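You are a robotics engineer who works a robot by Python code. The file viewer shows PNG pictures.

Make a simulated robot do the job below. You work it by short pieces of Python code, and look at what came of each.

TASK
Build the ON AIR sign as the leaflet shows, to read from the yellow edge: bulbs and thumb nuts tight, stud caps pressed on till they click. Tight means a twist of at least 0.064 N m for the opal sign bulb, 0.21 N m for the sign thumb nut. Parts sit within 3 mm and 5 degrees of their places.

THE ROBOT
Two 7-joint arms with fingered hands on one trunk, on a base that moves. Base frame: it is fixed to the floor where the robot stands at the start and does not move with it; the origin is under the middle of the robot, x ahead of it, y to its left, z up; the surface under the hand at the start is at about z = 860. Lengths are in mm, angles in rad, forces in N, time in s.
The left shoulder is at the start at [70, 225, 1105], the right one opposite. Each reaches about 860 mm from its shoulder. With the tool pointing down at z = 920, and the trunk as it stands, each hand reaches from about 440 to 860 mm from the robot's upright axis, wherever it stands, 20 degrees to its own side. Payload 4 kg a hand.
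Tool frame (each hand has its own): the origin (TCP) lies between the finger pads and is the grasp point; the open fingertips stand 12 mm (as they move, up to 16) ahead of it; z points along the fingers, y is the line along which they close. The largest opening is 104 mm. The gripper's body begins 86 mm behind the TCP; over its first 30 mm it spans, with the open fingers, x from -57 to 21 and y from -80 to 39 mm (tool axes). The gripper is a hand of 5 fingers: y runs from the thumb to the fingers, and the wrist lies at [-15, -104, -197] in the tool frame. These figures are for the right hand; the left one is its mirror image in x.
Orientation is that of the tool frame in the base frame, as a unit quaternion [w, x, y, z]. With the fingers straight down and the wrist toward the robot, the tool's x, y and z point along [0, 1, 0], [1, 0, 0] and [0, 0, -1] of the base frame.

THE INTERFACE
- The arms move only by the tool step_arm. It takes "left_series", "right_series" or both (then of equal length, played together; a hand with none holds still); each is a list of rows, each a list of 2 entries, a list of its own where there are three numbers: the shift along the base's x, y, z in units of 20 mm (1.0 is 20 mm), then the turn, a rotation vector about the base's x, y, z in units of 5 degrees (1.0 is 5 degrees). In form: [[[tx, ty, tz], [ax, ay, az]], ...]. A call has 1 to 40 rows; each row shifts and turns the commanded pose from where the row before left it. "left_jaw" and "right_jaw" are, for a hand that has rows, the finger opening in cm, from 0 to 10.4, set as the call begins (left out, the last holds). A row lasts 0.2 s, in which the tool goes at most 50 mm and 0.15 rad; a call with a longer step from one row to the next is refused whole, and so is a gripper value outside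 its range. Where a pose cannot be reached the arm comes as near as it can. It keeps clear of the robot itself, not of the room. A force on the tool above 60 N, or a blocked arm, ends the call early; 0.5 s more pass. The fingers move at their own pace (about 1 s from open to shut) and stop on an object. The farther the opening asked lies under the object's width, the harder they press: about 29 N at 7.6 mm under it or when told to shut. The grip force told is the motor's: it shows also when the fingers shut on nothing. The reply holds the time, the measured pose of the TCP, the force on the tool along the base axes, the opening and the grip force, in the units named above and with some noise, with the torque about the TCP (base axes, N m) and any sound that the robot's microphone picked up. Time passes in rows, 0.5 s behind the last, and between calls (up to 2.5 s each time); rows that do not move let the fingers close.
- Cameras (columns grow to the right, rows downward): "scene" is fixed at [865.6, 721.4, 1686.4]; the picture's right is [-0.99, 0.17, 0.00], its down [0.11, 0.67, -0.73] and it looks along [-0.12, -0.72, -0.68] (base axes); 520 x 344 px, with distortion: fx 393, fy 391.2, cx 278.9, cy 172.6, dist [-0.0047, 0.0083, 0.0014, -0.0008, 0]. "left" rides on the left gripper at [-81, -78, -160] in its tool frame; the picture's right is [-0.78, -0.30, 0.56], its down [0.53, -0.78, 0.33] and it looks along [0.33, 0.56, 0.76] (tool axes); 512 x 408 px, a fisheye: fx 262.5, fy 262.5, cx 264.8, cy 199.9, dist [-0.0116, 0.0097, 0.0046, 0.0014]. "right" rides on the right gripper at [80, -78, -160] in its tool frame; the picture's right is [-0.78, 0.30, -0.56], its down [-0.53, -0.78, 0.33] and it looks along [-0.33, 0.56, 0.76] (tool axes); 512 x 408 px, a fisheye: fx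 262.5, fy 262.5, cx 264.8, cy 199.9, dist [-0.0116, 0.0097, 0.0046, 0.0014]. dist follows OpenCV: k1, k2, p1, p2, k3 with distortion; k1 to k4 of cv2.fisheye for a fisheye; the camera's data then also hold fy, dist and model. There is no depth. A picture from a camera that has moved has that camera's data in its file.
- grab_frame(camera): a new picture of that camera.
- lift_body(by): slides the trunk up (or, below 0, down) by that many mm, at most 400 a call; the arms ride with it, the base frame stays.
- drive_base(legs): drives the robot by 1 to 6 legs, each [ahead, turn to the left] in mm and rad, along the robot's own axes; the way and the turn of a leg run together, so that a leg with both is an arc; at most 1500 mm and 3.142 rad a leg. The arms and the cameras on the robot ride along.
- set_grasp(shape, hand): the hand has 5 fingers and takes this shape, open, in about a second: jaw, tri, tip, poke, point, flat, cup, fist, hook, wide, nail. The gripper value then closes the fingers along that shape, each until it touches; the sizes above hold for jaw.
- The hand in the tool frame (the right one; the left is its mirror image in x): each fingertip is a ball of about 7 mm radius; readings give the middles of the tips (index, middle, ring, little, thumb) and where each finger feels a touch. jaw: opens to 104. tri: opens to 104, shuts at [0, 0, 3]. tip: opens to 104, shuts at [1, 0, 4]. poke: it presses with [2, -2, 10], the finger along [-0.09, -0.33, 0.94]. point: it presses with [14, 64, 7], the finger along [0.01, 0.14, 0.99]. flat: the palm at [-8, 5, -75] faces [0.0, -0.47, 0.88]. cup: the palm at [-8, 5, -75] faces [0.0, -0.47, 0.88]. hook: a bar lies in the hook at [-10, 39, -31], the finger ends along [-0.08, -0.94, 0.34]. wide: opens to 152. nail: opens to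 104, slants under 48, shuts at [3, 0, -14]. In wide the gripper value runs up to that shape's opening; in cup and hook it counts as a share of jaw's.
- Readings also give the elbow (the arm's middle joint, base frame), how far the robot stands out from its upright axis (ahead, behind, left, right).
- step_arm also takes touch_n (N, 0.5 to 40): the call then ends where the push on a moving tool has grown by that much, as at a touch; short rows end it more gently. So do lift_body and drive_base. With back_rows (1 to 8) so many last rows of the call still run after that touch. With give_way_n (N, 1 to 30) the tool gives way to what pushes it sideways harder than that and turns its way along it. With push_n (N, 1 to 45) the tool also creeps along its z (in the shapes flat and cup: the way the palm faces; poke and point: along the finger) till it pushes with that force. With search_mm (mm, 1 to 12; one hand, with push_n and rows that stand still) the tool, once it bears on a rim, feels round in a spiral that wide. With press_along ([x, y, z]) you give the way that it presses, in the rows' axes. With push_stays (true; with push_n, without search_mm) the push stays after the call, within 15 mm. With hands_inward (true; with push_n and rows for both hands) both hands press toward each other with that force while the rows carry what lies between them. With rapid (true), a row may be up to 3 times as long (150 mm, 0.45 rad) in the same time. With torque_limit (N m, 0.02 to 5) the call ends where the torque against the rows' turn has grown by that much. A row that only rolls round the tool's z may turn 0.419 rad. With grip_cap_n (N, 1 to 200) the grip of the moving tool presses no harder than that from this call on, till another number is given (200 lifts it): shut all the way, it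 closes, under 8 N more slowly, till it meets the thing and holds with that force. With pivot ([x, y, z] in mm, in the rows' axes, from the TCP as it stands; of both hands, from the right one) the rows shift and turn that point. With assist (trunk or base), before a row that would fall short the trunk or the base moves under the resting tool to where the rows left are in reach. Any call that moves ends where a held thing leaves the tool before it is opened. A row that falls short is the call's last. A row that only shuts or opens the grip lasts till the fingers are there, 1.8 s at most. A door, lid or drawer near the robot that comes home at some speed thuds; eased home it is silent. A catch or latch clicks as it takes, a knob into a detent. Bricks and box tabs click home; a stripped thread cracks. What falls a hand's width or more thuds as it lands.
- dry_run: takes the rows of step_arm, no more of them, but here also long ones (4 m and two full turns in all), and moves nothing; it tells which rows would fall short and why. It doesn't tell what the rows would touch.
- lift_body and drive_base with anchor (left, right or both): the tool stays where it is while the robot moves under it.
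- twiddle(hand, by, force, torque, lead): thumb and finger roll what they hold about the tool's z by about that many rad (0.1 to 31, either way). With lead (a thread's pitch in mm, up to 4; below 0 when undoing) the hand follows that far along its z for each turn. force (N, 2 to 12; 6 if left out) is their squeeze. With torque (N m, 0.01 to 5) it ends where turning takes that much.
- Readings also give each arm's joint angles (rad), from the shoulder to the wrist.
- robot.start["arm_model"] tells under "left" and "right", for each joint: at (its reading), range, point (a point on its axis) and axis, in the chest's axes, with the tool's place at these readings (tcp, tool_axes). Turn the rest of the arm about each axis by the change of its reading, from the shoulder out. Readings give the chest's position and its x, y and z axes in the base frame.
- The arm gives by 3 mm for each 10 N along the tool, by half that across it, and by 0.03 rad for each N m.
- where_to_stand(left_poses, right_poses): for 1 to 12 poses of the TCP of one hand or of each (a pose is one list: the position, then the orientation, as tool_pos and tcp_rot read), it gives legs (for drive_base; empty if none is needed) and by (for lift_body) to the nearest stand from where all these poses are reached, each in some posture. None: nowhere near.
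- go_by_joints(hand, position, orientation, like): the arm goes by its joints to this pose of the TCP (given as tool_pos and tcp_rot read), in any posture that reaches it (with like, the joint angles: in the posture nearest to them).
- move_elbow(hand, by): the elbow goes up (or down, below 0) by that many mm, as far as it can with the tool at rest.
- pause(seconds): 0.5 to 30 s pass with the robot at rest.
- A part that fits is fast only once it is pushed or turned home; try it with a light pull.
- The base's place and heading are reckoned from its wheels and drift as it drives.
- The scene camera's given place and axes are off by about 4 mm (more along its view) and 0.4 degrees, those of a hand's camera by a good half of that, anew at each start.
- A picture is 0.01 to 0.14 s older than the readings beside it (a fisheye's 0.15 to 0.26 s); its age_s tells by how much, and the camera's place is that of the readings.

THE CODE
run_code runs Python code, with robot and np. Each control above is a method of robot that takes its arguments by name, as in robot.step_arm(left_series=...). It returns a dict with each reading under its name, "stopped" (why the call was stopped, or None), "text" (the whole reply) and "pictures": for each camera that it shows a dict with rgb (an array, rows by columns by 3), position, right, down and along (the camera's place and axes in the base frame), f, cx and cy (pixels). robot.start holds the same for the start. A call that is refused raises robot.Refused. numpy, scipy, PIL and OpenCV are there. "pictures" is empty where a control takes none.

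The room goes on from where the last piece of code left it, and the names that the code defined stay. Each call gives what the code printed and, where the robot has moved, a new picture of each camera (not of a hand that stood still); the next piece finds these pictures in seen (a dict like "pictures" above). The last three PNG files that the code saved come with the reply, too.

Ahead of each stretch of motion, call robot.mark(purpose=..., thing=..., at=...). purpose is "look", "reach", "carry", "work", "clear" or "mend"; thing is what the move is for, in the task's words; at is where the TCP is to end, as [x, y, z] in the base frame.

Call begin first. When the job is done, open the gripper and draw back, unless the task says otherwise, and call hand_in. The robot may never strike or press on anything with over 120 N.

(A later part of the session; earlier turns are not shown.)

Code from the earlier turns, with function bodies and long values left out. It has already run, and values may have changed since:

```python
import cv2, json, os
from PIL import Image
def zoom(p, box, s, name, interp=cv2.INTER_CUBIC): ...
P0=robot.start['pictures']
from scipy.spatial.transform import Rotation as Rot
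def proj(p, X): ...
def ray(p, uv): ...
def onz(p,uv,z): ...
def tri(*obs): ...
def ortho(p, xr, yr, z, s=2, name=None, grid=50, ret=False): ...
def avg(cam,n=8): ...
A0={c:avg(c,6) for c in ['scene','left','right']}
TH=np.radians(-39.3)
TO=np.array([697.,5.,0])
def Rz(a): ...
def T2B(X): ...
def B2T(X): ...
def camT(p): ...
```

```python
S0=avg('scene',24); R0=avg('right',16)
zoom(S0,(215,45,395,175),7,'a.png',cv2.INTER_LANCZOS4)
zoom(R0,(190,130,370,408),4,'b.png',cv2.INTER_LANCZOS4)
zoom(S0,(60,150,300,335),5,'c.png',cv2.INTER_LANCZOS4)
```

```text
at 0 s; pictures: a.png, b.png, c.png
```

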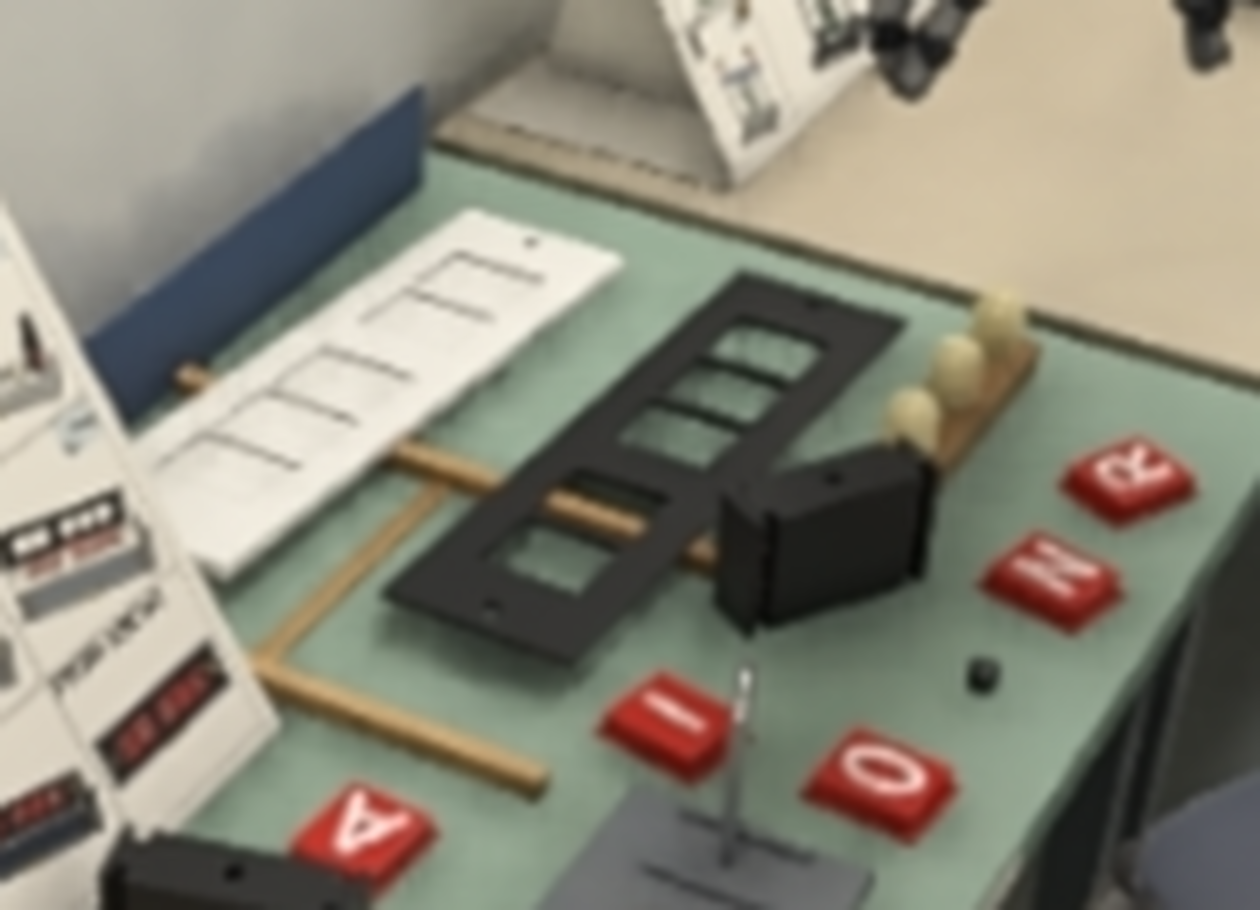

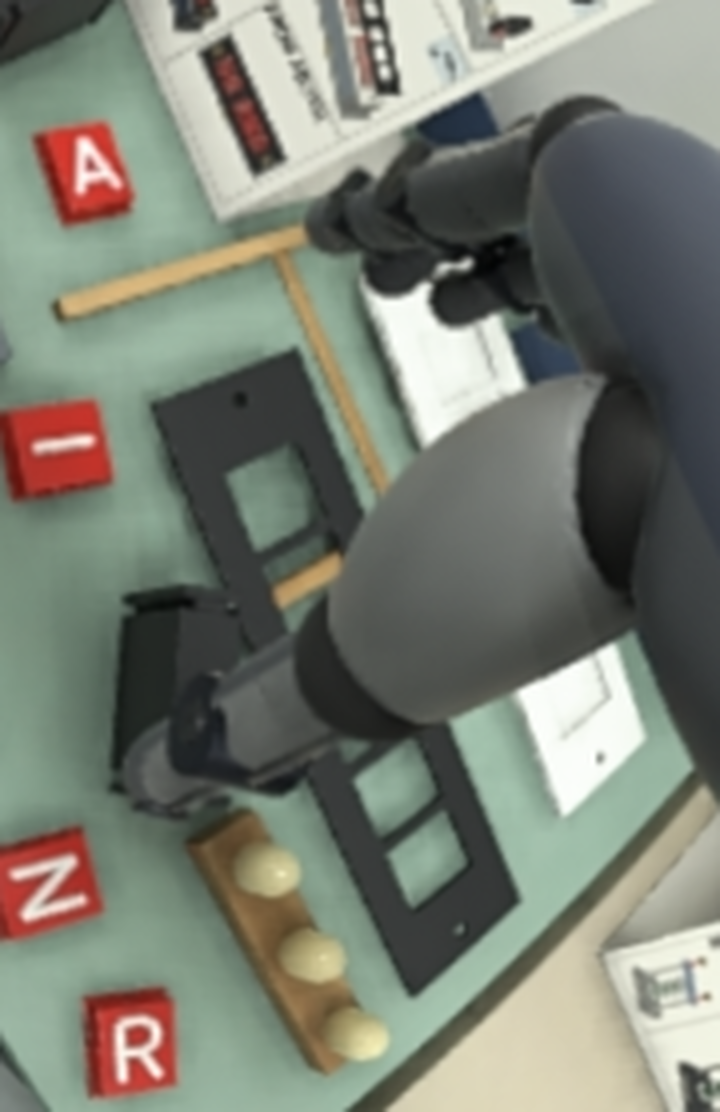

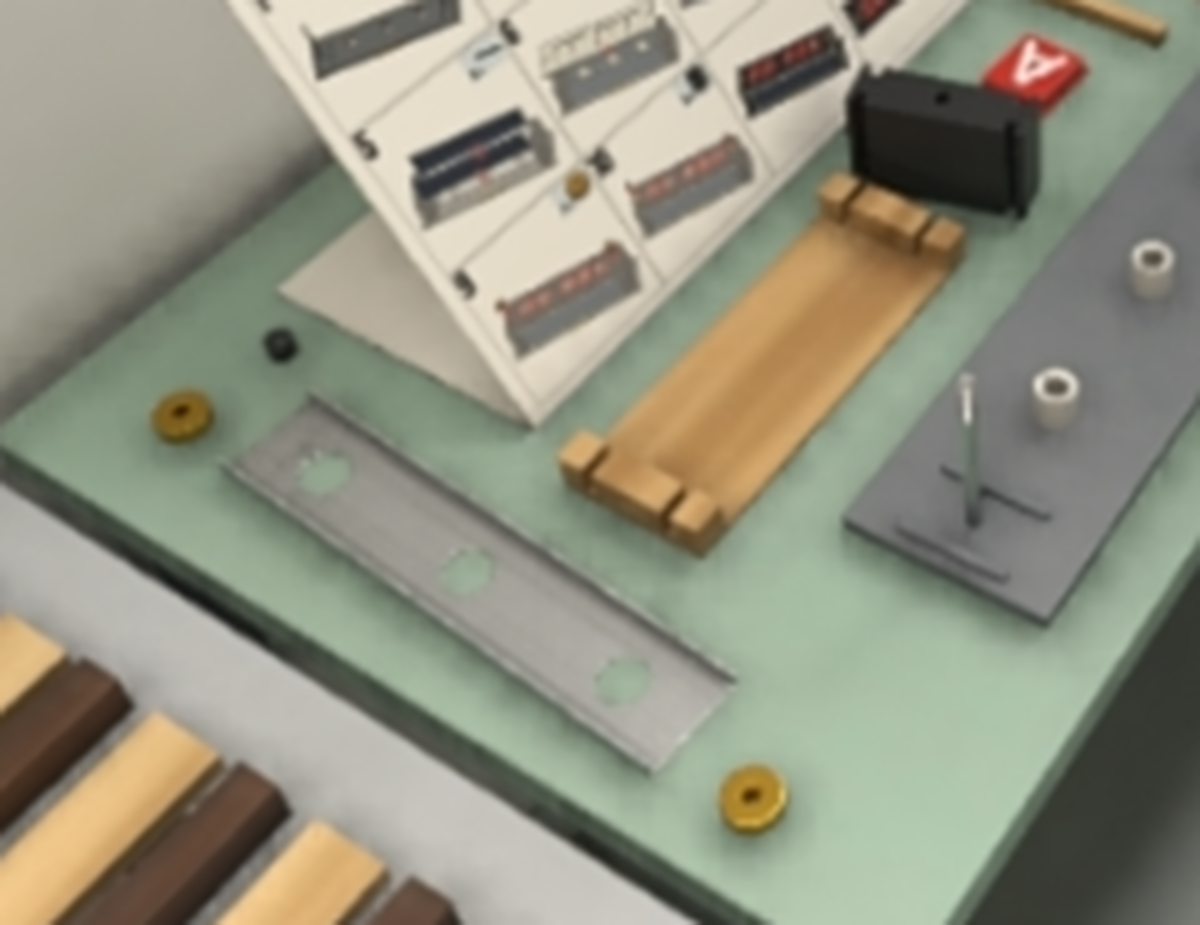

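```python
AM=robot.start['arm_model']
def q2R(q): return Rot.from_quat([q[1],q[2],q[3],q[0]]).as_matrix()
def R2q(R):
    q=Rot.from_matrix(R).as_quat(); return [q[3],q[0],q[1],q[2]]
def rv(v): return Rot.from_rotvec(v).as_matrix()
def rodr(a,t):
    K=np.array([[0,-a[2],a[1]],[a[2],0,-a[0]],[-a[1],a[0],0]]); return np.eye(3)+np.sin(t)*K+(1-np.cos(t))*K@K
_AM={h:dict(at=np.array(AM[h]['at']),rng=np.array(AM[h]['range']),pt=np.array(AM[h]['point']),ax=np.array([np.array(a)/np.linalg.norm(a) for a in AM[h]['axis']]),tcp=np.array(AM[h]['tcp']),R=np.array(AM[h]['tool_axes']).T) for h in AM}
def fk(h,q,full=False):
    m=_AM[h]; R=np.eye(3); t=np.zeros(3); P=[];A=[]
    for i in range(7):
        P.append(R@m['pt'][i]+t); A.append(R@m['ax'][i])
        Ri=rodr(m['ax'][i],q[i]-m['at'][i]); t=R@(m['pt'][i]-Ri@m['pt'][i])+t; R=R@Ri
    p=R@m['tcp']+t; Rt=R@m['R']
    return (p,Rt,np.array(P),np.array(A)) if full else (p,Rt)
def ik(h,p,R,q0=None,it=80,margin=0.03):
    m=_AM[h]; q=np.array(m['at'] if q0 is None else q0,float); lo=m['rng'][:,0]+margin; hi=m['rng'][:,1]-margin
    for k in range(it):
        pp,RR,P,A=fk(h,q,True)
        e=np.r_[(p-pp)/300,Rot.from_matrix(R@RR.T).as_rotvec()]
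        if np.linalg.norm(e)<1e-4: break
        J=np.r_[np.cross(A,pp-P).T/300,A.T]
        free=np.ones(7,bool)
        for _ in range(3):
            Jf=J*free; dq=Jf.T@np.linalg.solve(Jf@Jf.T+1e-3*np.eye(6),e)
            bad=((q<=lo+1e-6)&(dq<0))|((q>=hi-1e-6)&(dq>0))
            if not bad.any(): break
            free&=~bad
        n=np.abs(dq).max()
        if n>0.3: dq*=0.3/n
        q=np.clip(q+dq,lo,hi)
    pp,RR=fk(h,q)
    return q,np.linalg.norm(p-pp),np.linalg.norm(Rot.from_matrix(R@RR.T).as_rotvec())
RD=np.array([[0,1,0],[1,0,0],[0,0,-1.]]).T
def Rdown(yaw_deg,pitch=0,roll=0):
    # yaw about z (left +); pitch>0 tips the fingers away from the wrist
    return Rz(np.radians(yaw_deg))@rv([0,-np.radians(pitch),0])@rv([np.radians(roll),0,0])@RD
def reach(h,pT,RT,stand,cz,q0=None):
    Rs=Rz(np.radians(stand[2])); p=Rs.T@(np.array(pT,float)-[stand[0],stand[1],cz]); R=Rs.T@RT
    return ik(h,p,R,q0)
def yawrange(h,pT,stand,cz):
    ok=[]
    q0,e,a=reach(h,pT,Rdown(stand[2]),stand,cz)
    for sgn in (1,-1):
        q=q0
        for d in range(0,200,15):
            q,e,a=reach(h,pT,Rdown(stand[2]+sgn*d),stand,cz,q)
            if e<1 and a<0.01: ok.append(stand[2]+sgn*d)
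    return sorted(set(ok))
def rs(l): return (l[0],l[-1],len(l)) if l else None
for stand,cz in [((-440,-130,0),1105),((-440,-130,0),1250),((-400,-130,0),1250),((-400,-130,0),1350)]:
    print(stand,cz)
    for h,n,p in [('left','refl',(215,335,870)),('left','mid',(12,0,880)),('left','midhi',(12,0,1020)),('left','studL',(12,185,980)),('left','blkL',(155,-12,920)),('left','nut1',(18,362,870)),('left','nut2',(410,338,870)),
                  ('right','bulb',(60,-630,900)),('right','sockL',(12,110,920)),('right','sockR',(12,-110,920)),('right','blkR',(75,-405,920)),('right','studR',(12,-185,980)),('right','white',(360,-440,875)),('right','panel',(450,-480,920)),('right','R',(-40,-570,870)),('right','O',(-30,-275,870)),('right','midhi',(12,0,1020))]:
        print('  ',h,n,rs(yawrange(h,p,stand,cz)))
```

```text
(-440, -130, 0) 1105
   left refl (-45, 120, 12)
   left mid (-195, 105, 20)
   left midhi (-195, 120, 22)
   left studL (-195, 120, 22)
   left blkL (-150, 135, 20)
   left nut1 (-165, 150, 22)
   left nut2 None
   right bulb (-195, 105, 19)
   right sockL (15, 75, 5)
   right sockR (-195, 60, 18)
   right blkR (-195, 30, 16)
   right studR (-195, 60, 18)
   right white (-30, -15, 2)
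   right panel None
   right R (-195, 90, 19)
   right O (-195, 60, 18)
   right midhi (-195, 75, 12)
(-440, -130, 0) 1250
   left refl (-45, 105, 11)
   left mid (-195, 75, 19)
   left midhi (-195, 105, 20)
   left studL (-195, 105, 21)
   left blkL (-150, 135, 20)
   left nut1 (-165, 150, 22)
   left nut2 None
   right bulb (-195, 0, 14)
   right sockL (0, 75, 6)
   right sockR (-195, 75, 19)
   right blkR (-195, 30, 16)
   right studR (-195, 60, 18)
   right white None
   right panel None
   right R (-195, 90, 20)
   right O (-195, 60, 18)
   right midhi (-195, 120, 14)
(-400, -130, 0) 1250
   left refl (-60, 120, 13)
   left mid (-195, 75, 19)
   left midhi (-195, 75, 19)
   left studL (-195, 105, 21)
   left blkL (-195, 105, 21)
   left nut1 (-165, 150, 22)
   left nut2 None
   right bulb (-195, 60, 18)
   right sockL (15, 75, 5)
   right sockR (-195, 90, 20)
   right blkR (-195, 30, 16)
   right studR (-195, 75, 19)
   right white (-45, 0, 4)
   right panel None
   right R (-195, 105, 21)
   right O (-195, 75, 18)
   right midhi (-195, 135, 16)
(-400, -130, 0) 1350
   left refl (-30, 105, 10)
   left mid (-195, 90, 20)
   left midhi (-195, 75, 19)
   left studL (-195, 105, 21)
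   left blkL (-165, 150, 20)
   left nut1 (-165, 165, 23)
   left nut2 None
   right bulb (-195, 0, 14)
   right sockL (15, 75, 5)
   right sockR (-195, 90, 20)
   right blkR (-195, 45, 17)
   right studR (-195, 75, 19)
   right white None
   right panel None
   right R (-195, 30, 14)
   right O (-195, 75, 17)
   right midhi (-195, 105, 14)
at 0 s; pictures: none, as the robot has not moved
```

```python
LAST={'r':robot.start}
LOG=[]
def keep(r):
    LAST['r']=r; return r
s0=B2T([-0.3,1.5,0]); h0=-TH
tgt=np.array([-430,-130.]); d=tgt-s0[:2]; ang=np.arctan2(d[1],d[0])
print(s0,np.degrees(ang),np.linalg.norm(d))
robot.mark(purpose='reach',thing='reflector',at=T2B([215,335,880]).tolist())
r=keep(robot.drive_base(legs=[[0,float(ang-h0)],[float(np.linalg.norm(d)),0],[0,float(-ang)]]))
print(r['text'])
```

```text
[-537.38194519 -444.36492322    0.        ] 71.14066739096594 332.19901731004023
clock: 7.1
left_tool_pos: [862.7, -1.3, 1126.7]
left_tcp_rot: [0.0, 0.906, 0.422, 0.0]
left_contact_force: [-0.6, -0.5, 0.0]
left_ft_torque: [0.01, 0.0, 0.0]
left_finger_gap: 103.7
left_gripper_force: 0.0
left_shape: jaw
left_fingertips: [[-6.3, 58.4, 3.0], [11.0, 59.4, 4.3], [28.2, 59.7, -0.6], [42.3, 57.2, -18.9], [-0.6, -59.0, 2.1]]
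left_joint angles: [1.435, 0.641, -0.609, 1.73, 0.981, -2.011, 0.649]
left_elbow: [808.3, 273.3, 1085.2]
right_tool_pos: [507.2, -277.5, 1218.9]
right_tcp_rot: [-0.001, 0.907, 0.422, 0.0]
right_contact_force: [0.0, 0.5, -0.3]
right_ft_torque: [-0.01, 0.0, -0.04]
right_finger_gap: 103.4
right_gripper_force: 0.2
right_shape: jaw
right_fingertips: [[6.4, 57.9, 2.9], [-11.3, 58.9, 3.7], [-27.9, 58.8, 0.6], [-43.2, 57.1, -19.5], [-0.6, -59.9, 2.4]]
right_joint angles: [1.941, 0.747, -0.972, 1.808, -1.684, 2.009, -2.168]
right_elbow: [228.6, -350.0, 1205.8]
trunk travel left (down, up): [-600.0, 340.0]
robot x, y, heading: [277.9, 178.9, -0.695]
stands out: [638.0, 270.0, 494.0, 517.0]
chest position: [279.9, 177.7, 1104.6]
chest axes: [[0.7646, -0.6445, -0.0002], [0.6445, 0.7646, 0.0002], [0.0, -0.0003, 1.0]]
at 7 s; pictures: scene, right, left
```

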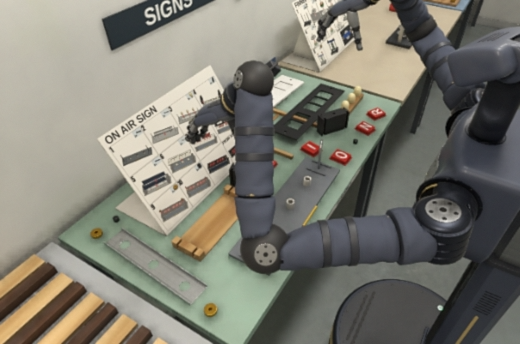

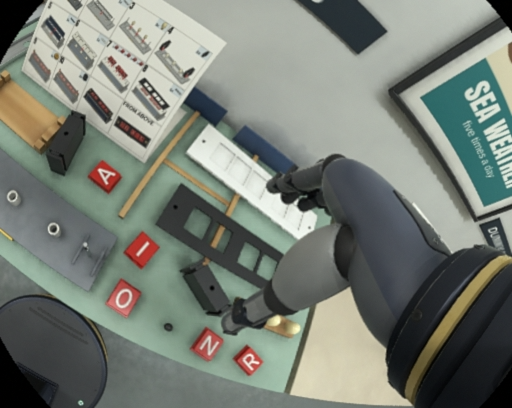

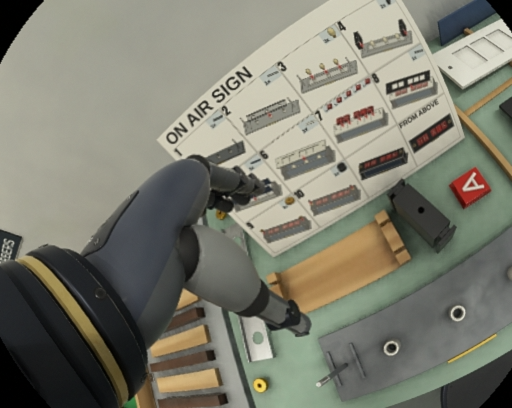

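```python
A1={c:avg(c,12) for c in ['scene','left','right']}
zoom(A1['left'],(150,0,480,265),4,'a.png',cv2.INTER_LANCZOS4)
ortho(camT(A1['right']),(-120,600),(-750,300),860,1.5,'b.png')
ortho(camT(A1['left']),(-120,500),(-450,450),860,1.7,'c.png')
```

```text
at 7 s; pictures: a.png, b.png, c.png
```

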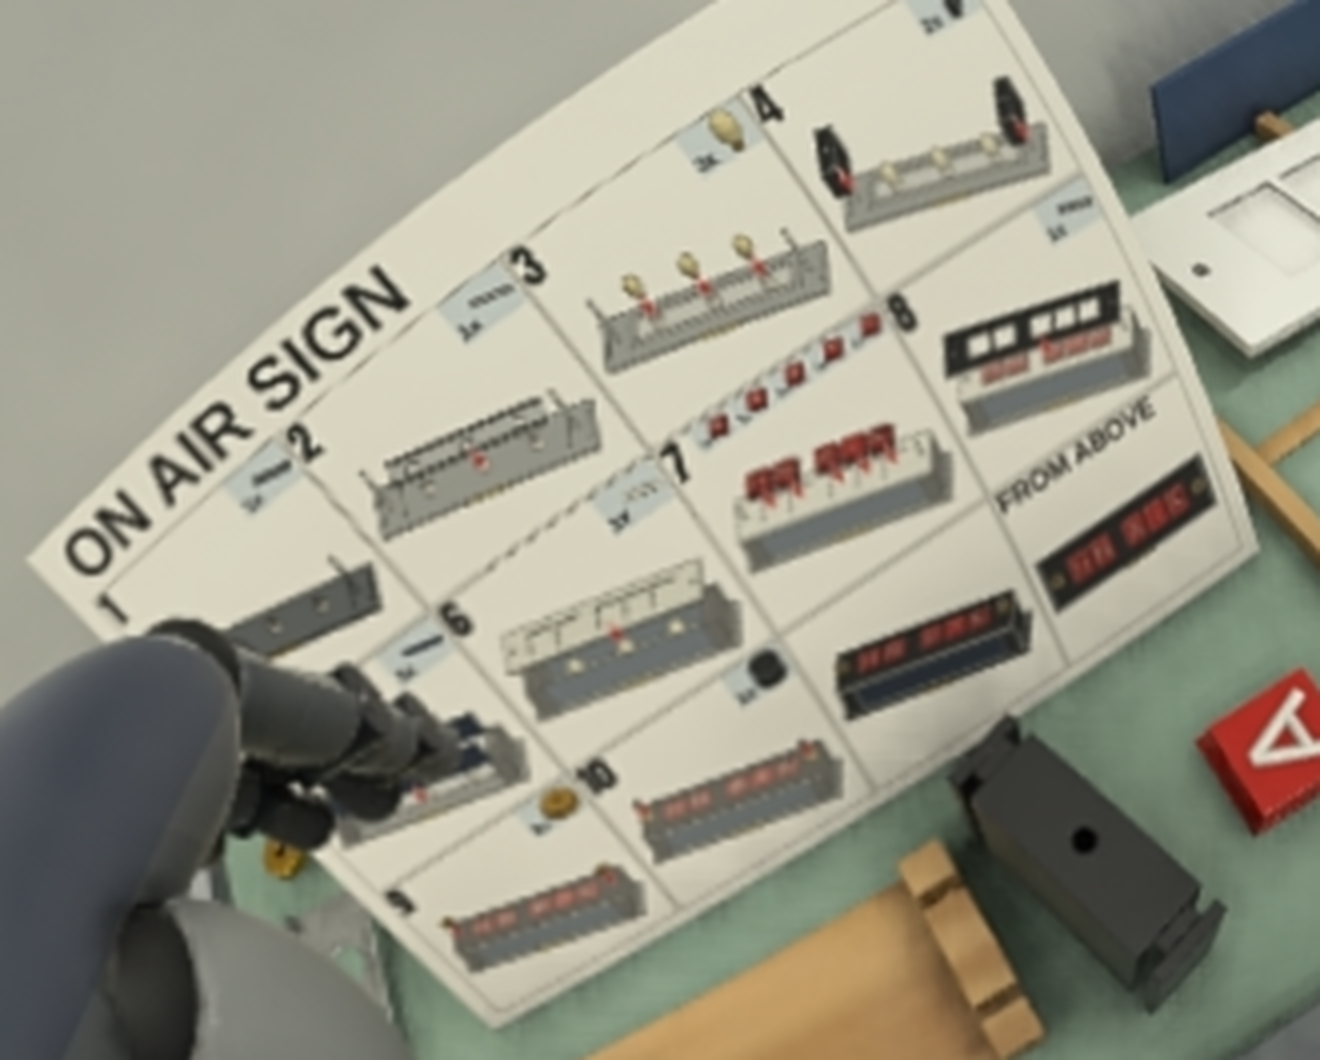

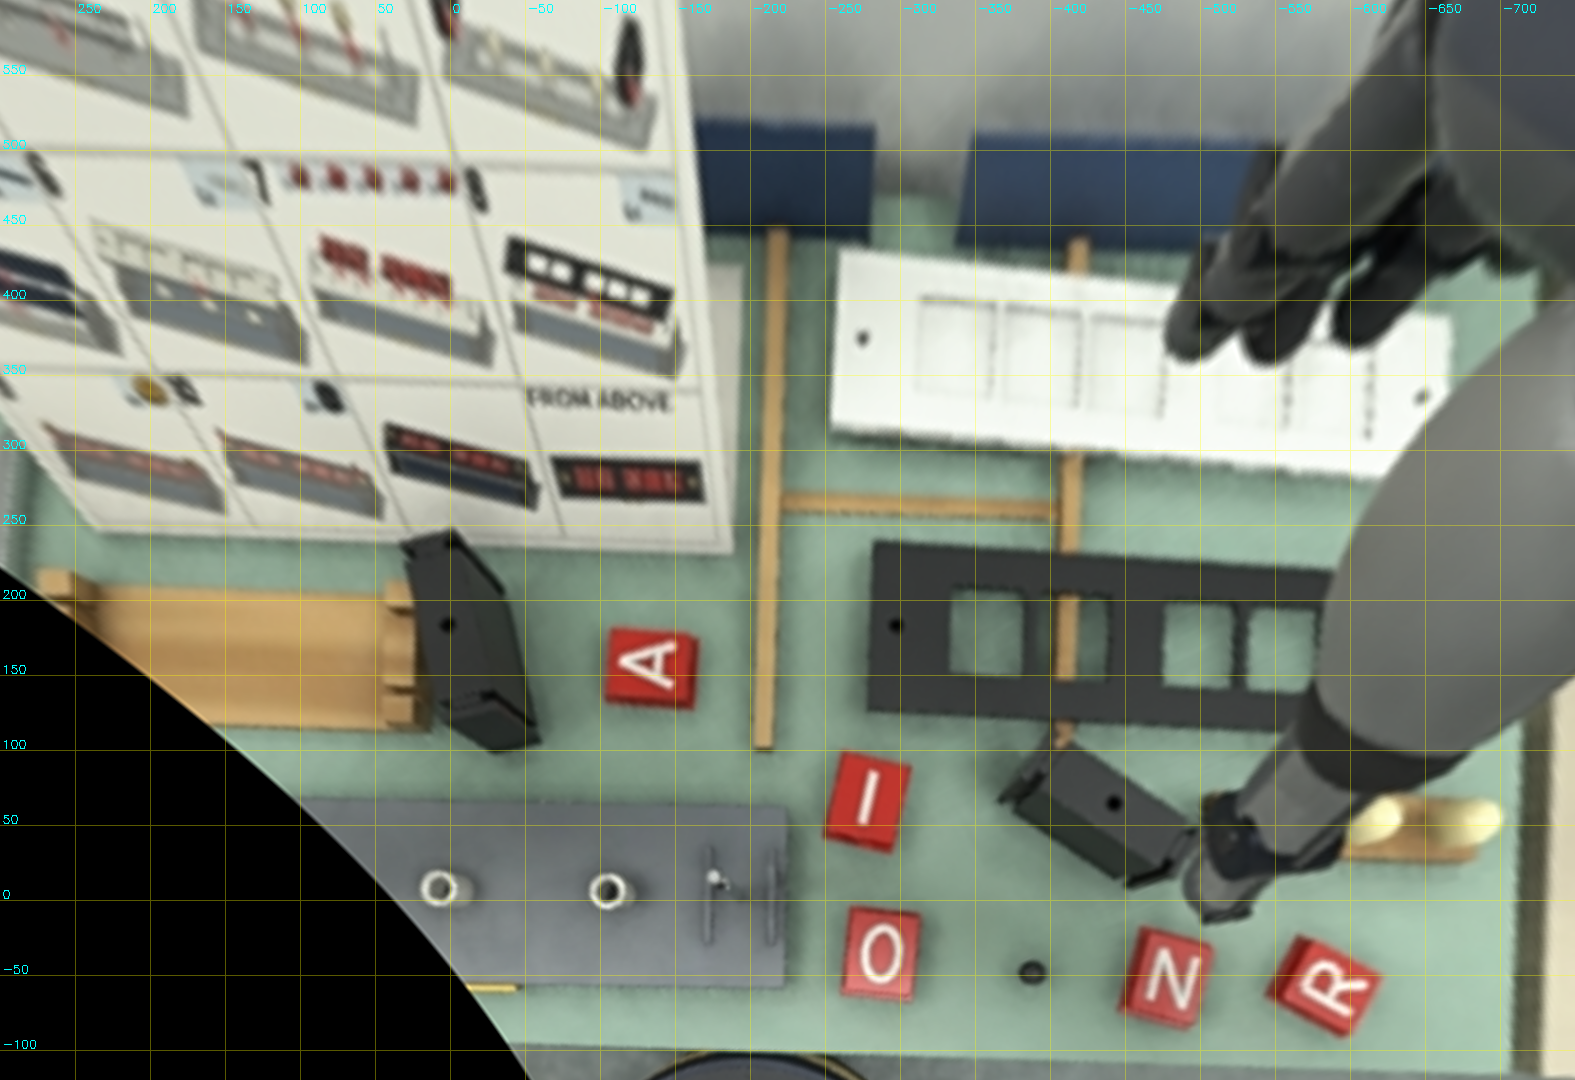

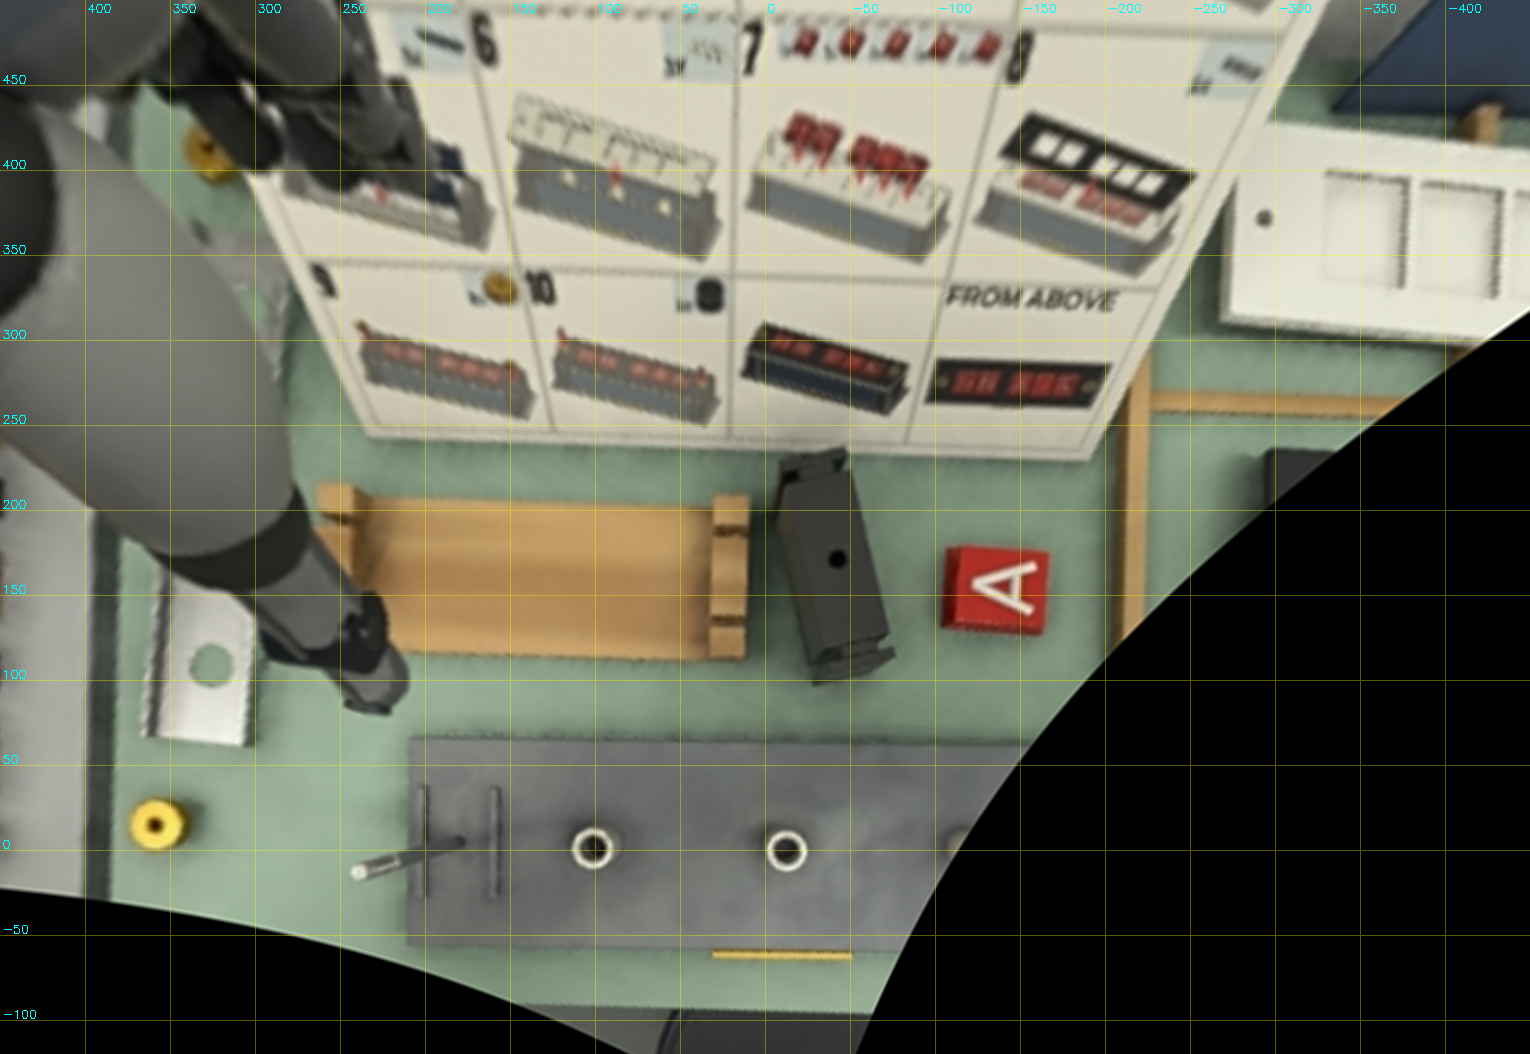

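```python
for i in range(3):
    g=robot.grab_frame(camera='left'); print(list(g.keys()), g['text'][:300], g['pictures']['left']['position'], g['pictures']['left']['along'])
def sheet(ims,name,cols=None,labels=None):
    n=len(ims); cols=cols or n; rows=(n+cols-1)//cols
    H=max(i.shape[0] for i in ims)+4; W=max(i.shape[1] for i in ims)+4
    o=np.zeros((rows*H,cols*W,3),np.uint8)
    for k,i in enumerate(ims):
        o[(k//cols)*H:(k//cols)*H+i.shape[0],(k%cols)*W:(k%cols)*W+i.shape[1]]=i
        if labels: cv2.putText(o,str(labels[k]),((k%cols)*W+5,(k//cols)*H+i.shape[0]-6),0,0.5,(255,0,255),1)
    Image.fromarray(o).save(name)
def crop(p,X,half,s,gain=1.0,gamma=1.0):
    u,v=proj(p,X); 
    M=np.array([[1/s,0,u-half],[0,1/s,v-half]])
    im=cv2.warpAffine(p['rgb'],M,(int(2*half*s),int(2*half*s)),flags=cv2.INTER_LANCZOS4|cv2.WARP_INVERSE_MAP)
    if gain!=1 or gamma!=1: im=np.clip(255*(im/255.*gain)**gamma,0,255).astype(np.uint8)
    return im
L1=camT(A1['left']);R1=camT(A1['right']);S1=camT(S0);L0=camT(A0['left']);R0T=camT(R0)
sheet([crop(L1,[150,-25,910],50,6,2,0.8),crop(R1,[150,-25,910],42,7,2,0.8),crop(R1,[60,-420,910],42,7,2,0.8),crop(L0,[155,-15,910],42,7,2,0.8),crop(L1,[100,325,865],40,7),crop(L1,[0,150,900],60,5)],'a.png',3)
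```

```text
['stopped', 'text', 'taken', 'pictures'] taken [ 751.7  -12.5 1287. ] [ 0.64   -0.0997 -0.7619]
['stopped', 'text', 'taken', 'pictures'] taken [ 751.7  -12.5 1287. ] [ 0.64   -0.0997 -0.7619]
['stopped', 'text', 'taken', 'pictures'] taken [ 751.7  -12.5 1287. ] [ 0.64   -0.0997 -0.7619]
at 7 s; pictures: a.png
```

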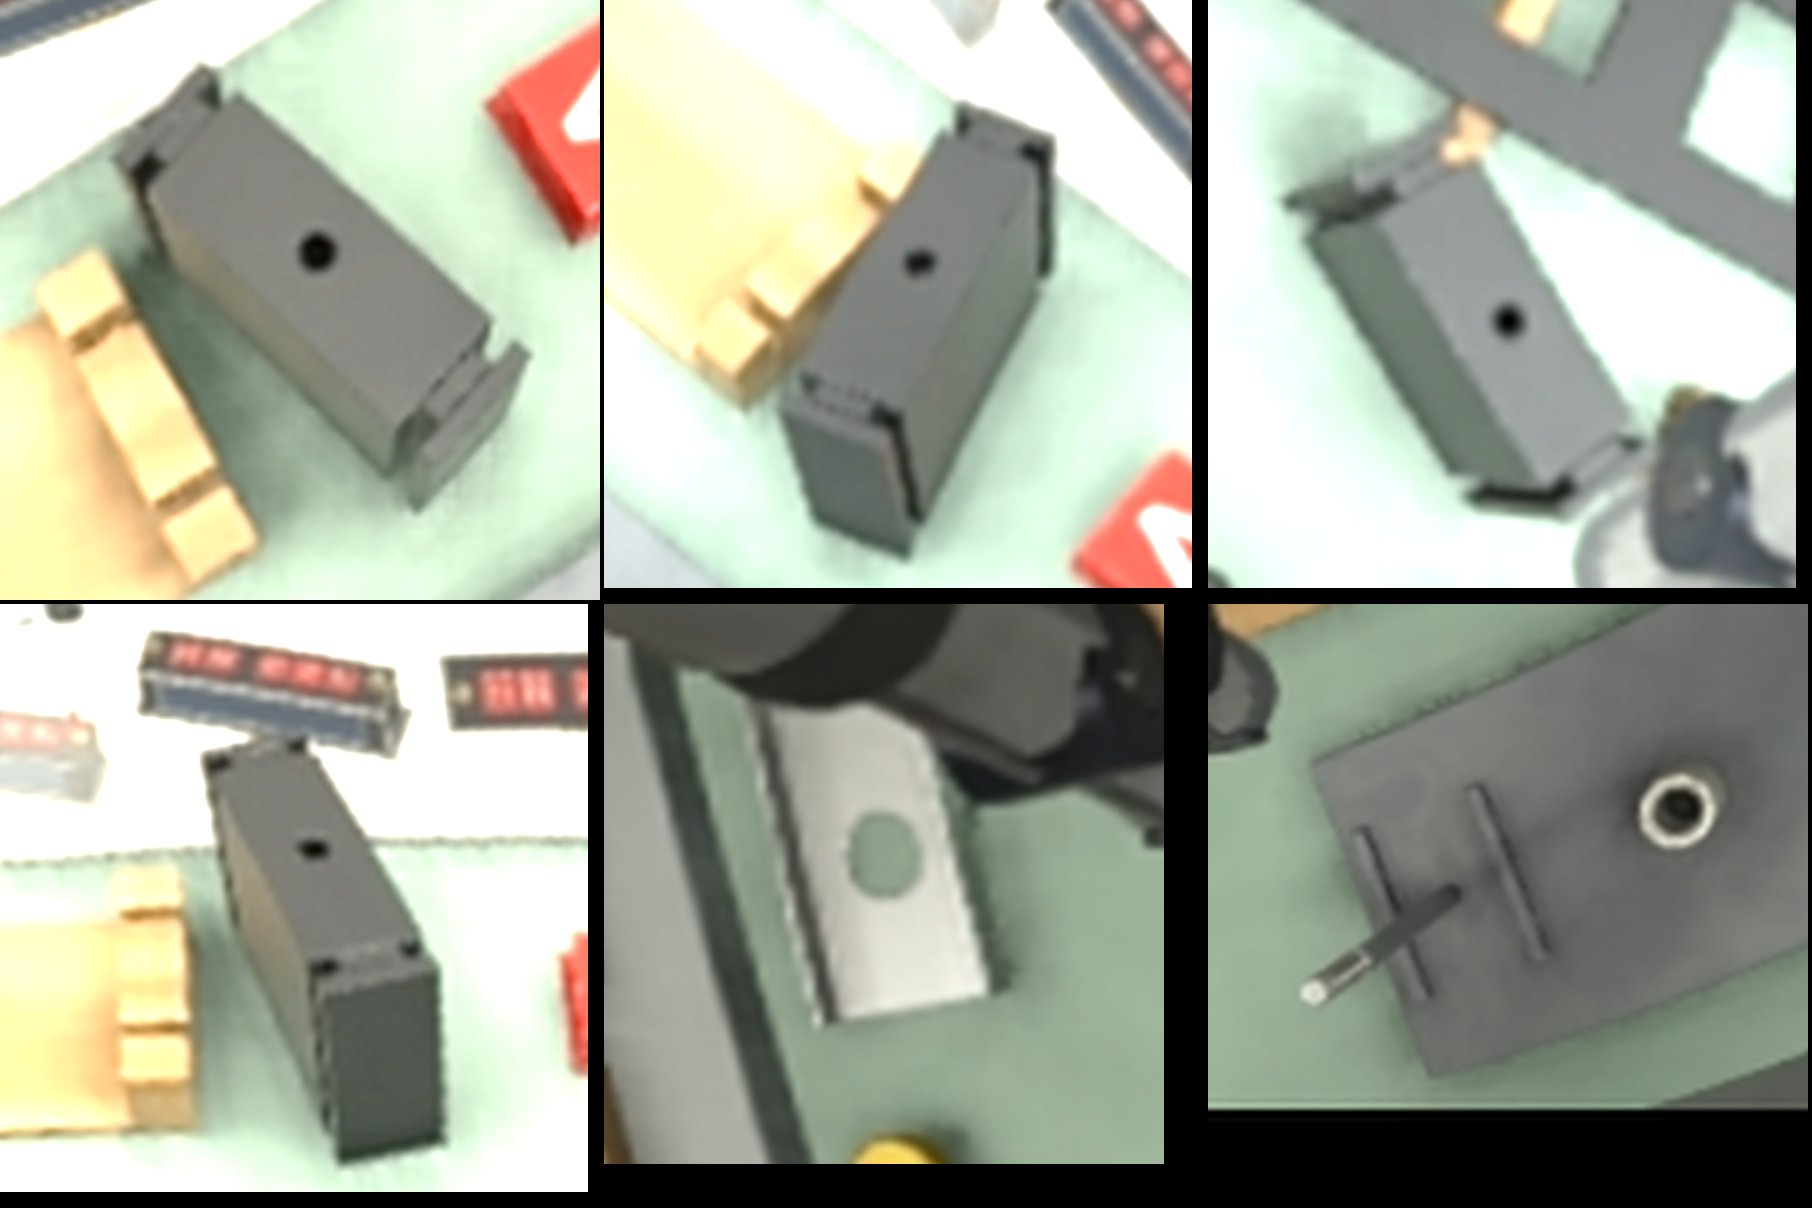

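```python
from scipy.optimize import least_squares
def basis(n):
    n=np.array(n,float);n/=np.linalg.norm(n); e2=np.array([0,1.,0])-n*n[1]; e2/=np.linalg.norm(e2); return np.cross(e2,n),e2
def patch(p,X,half,s=2,n=(0,0,1)):
    e1,e2=basis(n); k=int(round(half*s)); g=-np.arange(-k,k+1)/s
    G=np.asarray(X,float)+g[:,None,None]*e1+g[None,:,None]*e2
    uv=proj(p,G).astype(np.float32)
    return cv2.remap(p['rgb'],uv[...,0],uv[...,1],cv2.INTER_CUBIC)
def gray(im): return im.astype(np.float32).mean(2) if im.ndim==3 else im.astype(np.float32)
def tmatch(tm,p,X,half,srch,s=2,n=(0,0,1),mask=None,fn=gray):
    big=fn(patch(p,X,half+srch,s,n))
    res=cv2.matchTemplate(big,tm.astype(np.float32),cv2.TM_CCOEFF_NORMED,mask=mask)
    res=np.nan_to_num(res,nan=-1,posinf=-1,neginf=-1)
    i,j=np.unravel_index(res.argmax(),res.shape); sc=res[i,j]
    if i in(0,res.shape[0]-1) or j in(0,res.shape[1]-1): return None,0
    di=.5*(res[i-1,j]-res[i+1,j])/(res[i-1,j]-2*sc+res[i+1,j]); dj=.5*(res[i,j-1]-res[i,j+1])/(res[i,j-1]-2*sc+res[i,j+1])
    c=(res.shape[0]-1)/2; e1,e2=basis(n)
    return np.asarray(X,float)-(i+di-c)/s*e1-(j+dj-c)/s*e2, float(sc)
def rings(half,s,spec,bg,blur=0.8):
    k=int(round(half*s)); g=np.arange(-k,k+1)/s; r=np.hypot(g[:,None],g[None,:]); t=np.full(r.shape,float(bg))
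    for rad,val in spec:
        w=np.clip((rad-r)*s+.5,0,1); t=t*(1-w)+val*w
    return cv2.GaussianBlur(t.astype(np.float32),(0,0),blur*s)
def circmask(half,s):
    k=int(round(half*s)); g=np.arange(-k,k+1)/s; return (np.hypot(g[:,None],g[None,:])<=half).astype(np.float32)
# views: name -> dict(p=picture in T frame, cam, stand)
V={}
def addview(name,p,cam,stand): V[name]=dict(p=camT(p),cam=cam,stand=stand)
addview('S0',S0,'scene',0);addview('L0',A0['left'],'left',0);addview('R0',R0,'right',0);addview('L1',A1['left'],'left',1);addview('R1',A1['right'],'right',1)
CAL={'left':np.zeros(6),'right':np.zeros(6),'scene':np.zeros(6)}; STD={0:np.array([-4.,-9.,-0.8]),1:np.zeros(3)}; VN={}
def corr(p,c,st=None,vn=None):
    M=np.array([p['right'],p['down'],p['along']]).T; U,_,Wt=np.linalg.svd(M); M=U@Wt
    pos=p['position']+M@c[:3]; M=M@rv(np.radians(c[3:]))
    if vn is not None: pos=pos+vn[:3]; M=rv(np.radians(vn[3:]))@M
    if st is not None:
        Rs=Rz(np.radians(st[2])); pos=Rs@pos+[st[0],st[1],0]; M=Rs@M
    q=dict(p); q['position']=pos; q['right'],q['down'],q['along']=M.T; return q
def cam(name):
    v=V[name]; return corr(v['p'],CAL[v['cam']],STD[v['stand']],VN.get(name))
LM={}  # name -> dict(X,half,n,tm or ref)
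def addlm(name,X,half,ref=None,tm=None,n=(0,0,1),mask=None):
    LM[name]=dict(X=np.array(X,float),half=half,ref=ref,tm=tm,n=n,mask=mask,uv=(proj(cam(ref),np.array(X,float)) if ref else None))
sock=rings(14,2,[(11,220),(7.5,70)],110)
for n,y in [('sL',105),('sM',-5),('sR',-115)]: addlm(n,(3,y,886),14,tm=sock)
hole=rings(8,2,[(3.7,0)],100)
addlm('bL',(148,-22,932),8,tm=hole); addlm('bR',(57,-418,932),8,tm=hole)
addlm('nut1',(15,350,874),8,tm=hole)
addlm('wL',(370,-272,880),8,tm=hole); addlm('kL',(180,-293,880),8,tm=hole)
addlm('A',(152,-135,875),20,ref='R1');addlm('I',(66,-276,875),20,ref='R1');addlm('O',(-35,-286,875),20,ref='R1');addlm('N',(-50,-476,875),20,ref='R1');addlm('R',(-58,-578,875),20,ref='R1')
addlm('yl',(-58,30,868),12,ref='L1');addlm('yr',(-60,-48,868),12,ref='L1')
OBS={}
def observe(vname,names=None,srch=10,thr=0.7,show=None):
    p=cam(vname); ims=[];lab=[]
    for n in (names or LM):
        l=LM[n]; X=l['X']; uv=proj(p,X); H,W=p['rgb'].shape[:2]
        OBS.pop((vname,n),None)
        if not(8<uv[0]<W-8 and 8<uv[1]<H-8) or (X-p['position'])@p['along']<0: continue
        if l['ref']==vname: OBS[(vname,n)]=l['uv']; continue
        if l['ref']:
            pr=cam(l['ref']); d=ray(pr,l['uv']); Xr=pr['position']+d*((X-pr['position'])@l['n'])/(d@l['n'])
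            tm=gray(patch(pr,Xr,l['half'],2,l['n']))
        else: tm=l['tm']
        Y,sc=tmatch(tm,p,X,l['half'],srch,2,l['n'],l['mask'])
        if Y is not None and sc>thr:
            OBS[(vname,n)]=proj(p,Y)
            im=cv2.resize(patch(p,Y,22,2,l['n']),None,fx=1.5,fy=1.5); cv2.drawMarker(im,(66,66),(0,255,0),0,8,1); ims.append(im); lab.append('%s %s %.2f'%(vname,n,sc))
    return ims,lab
ims=[];lab=[]
for v in V:
    a,b=observe(v,srch=12); ims+=a;lab+=b
sheet(ims,'a.png',10,lab)
```

```text
at 7 s; pictures: a.png
```

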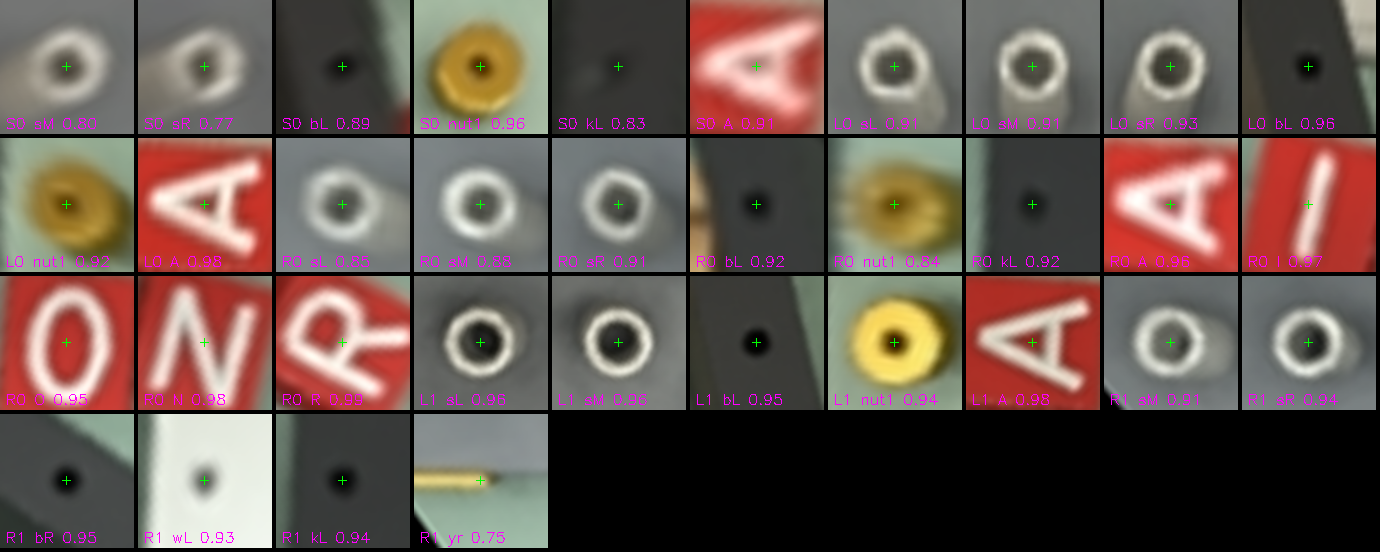

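```python
for k in list(OBS):
    if k[1] in('yl','yr'): OBS.pop(k)
LM.pop('yl');LM.pop('yr'); OBS.pop(('S0','kL'))
FIXST={1}
def BA(verbose=True,fixlm=False,fixcal=False):
    cnt={}
    for (v,n) in OBS: cnt[n]=cnt.get(n,0)+1
    ln=[n for n in LM if cnt.get(n,0)>=2]; sts=[s for s in STD if s not in FIXST]; vs=[v for v in V if V[v]['cam']!='scene' and any(k[0]==v for k in OBS)]
    cs=['left','right','scene']
    x0=np.concatenate([LM[n]['X'] for n in ln]+[CAL[c] for c in cs]+[STD[s] for s in sts]+[VN.get(v,np.zeros(6)) for v in vs])
    byv={v:[n for n in ln if (v,n) in OBS] for v in V}
    def unpack(x):
        i=0;L={};C={};S=dict(STD);N={}
        for n in ln: L[n]=x[i:i+3];i+=3
        for c in cs: C[c]=x[i:i+6];i+=6
        for s in sts: S[s]=x[i:i+3];i+=3
        for v in vs: N[v]=x[i:i+6];i+=6
        return L,C,S,N
    def res(x,det=False):
        L,C,S,N=unpack(x); o=[];D={}
        for v in V:
            if not byv[v]: continue
            p=corr(V[v]['p'],C[V[v]['cam']],S[V[v]['stand']],N.get(v))
            e=proj(p,np.array([L[n] for n in byv[v]]))-np.array([OBS[(v,n)] for n in byv[v]])
            D[v]=dict(zip(byv[v],np.round(e,2).tolist())); e=e.ravel()/0.15
            o.append(np.sign(e)*np.sqrt(8*np.log1p(e*e/8)))
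        for c in cs: o.append(C[c]/(np.array([4,4,8,.4,.4,.4]) if c=='scene' else np.array([2.2,2.2,4,.22,.22,.22])))
        for v in vs: o.append(N[v]/np.array([.3,.3,.3,.07,.07,.07]))
        for s in sts: o.append(S[s]/np.array([30,30,3]))
        return D if det else np.concatenate(o)
    sol=least_squares(res,x0,method='lm' if len(res(x0))>=len(x0) else 'trf')
    L,C,S,N=unpack(sol.x); cov=np.linalg.inv(sol.jac.T@sol.jac); sd=unpack(np.sqrt(np.diag(cov)))
    for n in ln: LM[n]['X']=L[n].copy()
    for c in cs: CAL[c]=C[c].copy()
    for s in sts: STD[s]=S[s].copy()
    for v in vs: VN[v]=N[v].copy()
    if verbose:
        print('cost',round(sol.cost,1),'n',len(sol.fun))
        for n in ln: print(n,np.round(L[n],1),np.round(sd[0][n],1),cnt[n])
        for c in cs: print(c,np.round(C[c],2),np.round(sd[1][c],2))
        for s in sts: print('stand',s,np.round(S[s],2))
        D=res(sol.x,True)
        print('big',[(v,n,e) for v in D for n,e in D[v].items() if max(map(abs,e))>0.45])
np.set_printoptions(suppress=True,linewidth=160)
BA(False)
for v in V: observe(v,srch=6)
BA()
```

```text
cost 14.2 n 129
sL [  6.2  95.  891.6] [2.  2.3 3.7] 4
sM [  4.6 -10.1 891.6] [2.  2.  3.7] 5
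sR [   3.  -115.4  892.1] [2.  1.9 3.8] 4
bL [153.6 -32.7 926.5] [2.2 1.9 3.6] 5
nut1 [ 17.4 348.7 870.9] [2.3 3.5 3.9] 4
kL [ 172.2 -295.9  884.9] [2.5 2.3 4.1] 3
A [ 152.6 -135.6  872.5] [2.3 1.9 3.9] 5
I [  66.8 -276.8  872.6] [2.2 2.2 4.1] 3
O [ -34.6 -287.1  872.8] [2.2 2.2 4.1] 3
N [ -49.7 -477.9  872.4] [2.4 3.3 4.6] 3
R [ -57.6 -580.1  873.1] [2.5 4.1 4.9] 3
left [-0.32 -0.28  2.27  0.02  0.07 -0.  ] [1.76 1.68 2.41 0.11 0.16 0.13]
right [-0.2   0.39  0.56 -0.03  0.1  -0.08] [1.85 1.84 2.43 0.14 0.13 0.14]
scene [ 1.42 -2.09 -3.44 -0.    0.5  -0.48] [3.13 3.17 5.74 0.16 0.16 0.17]
stand 0 [-1.98 -9.55 -1.03]
big []
at 7 s; pictures: none, as the robot has not moved
```

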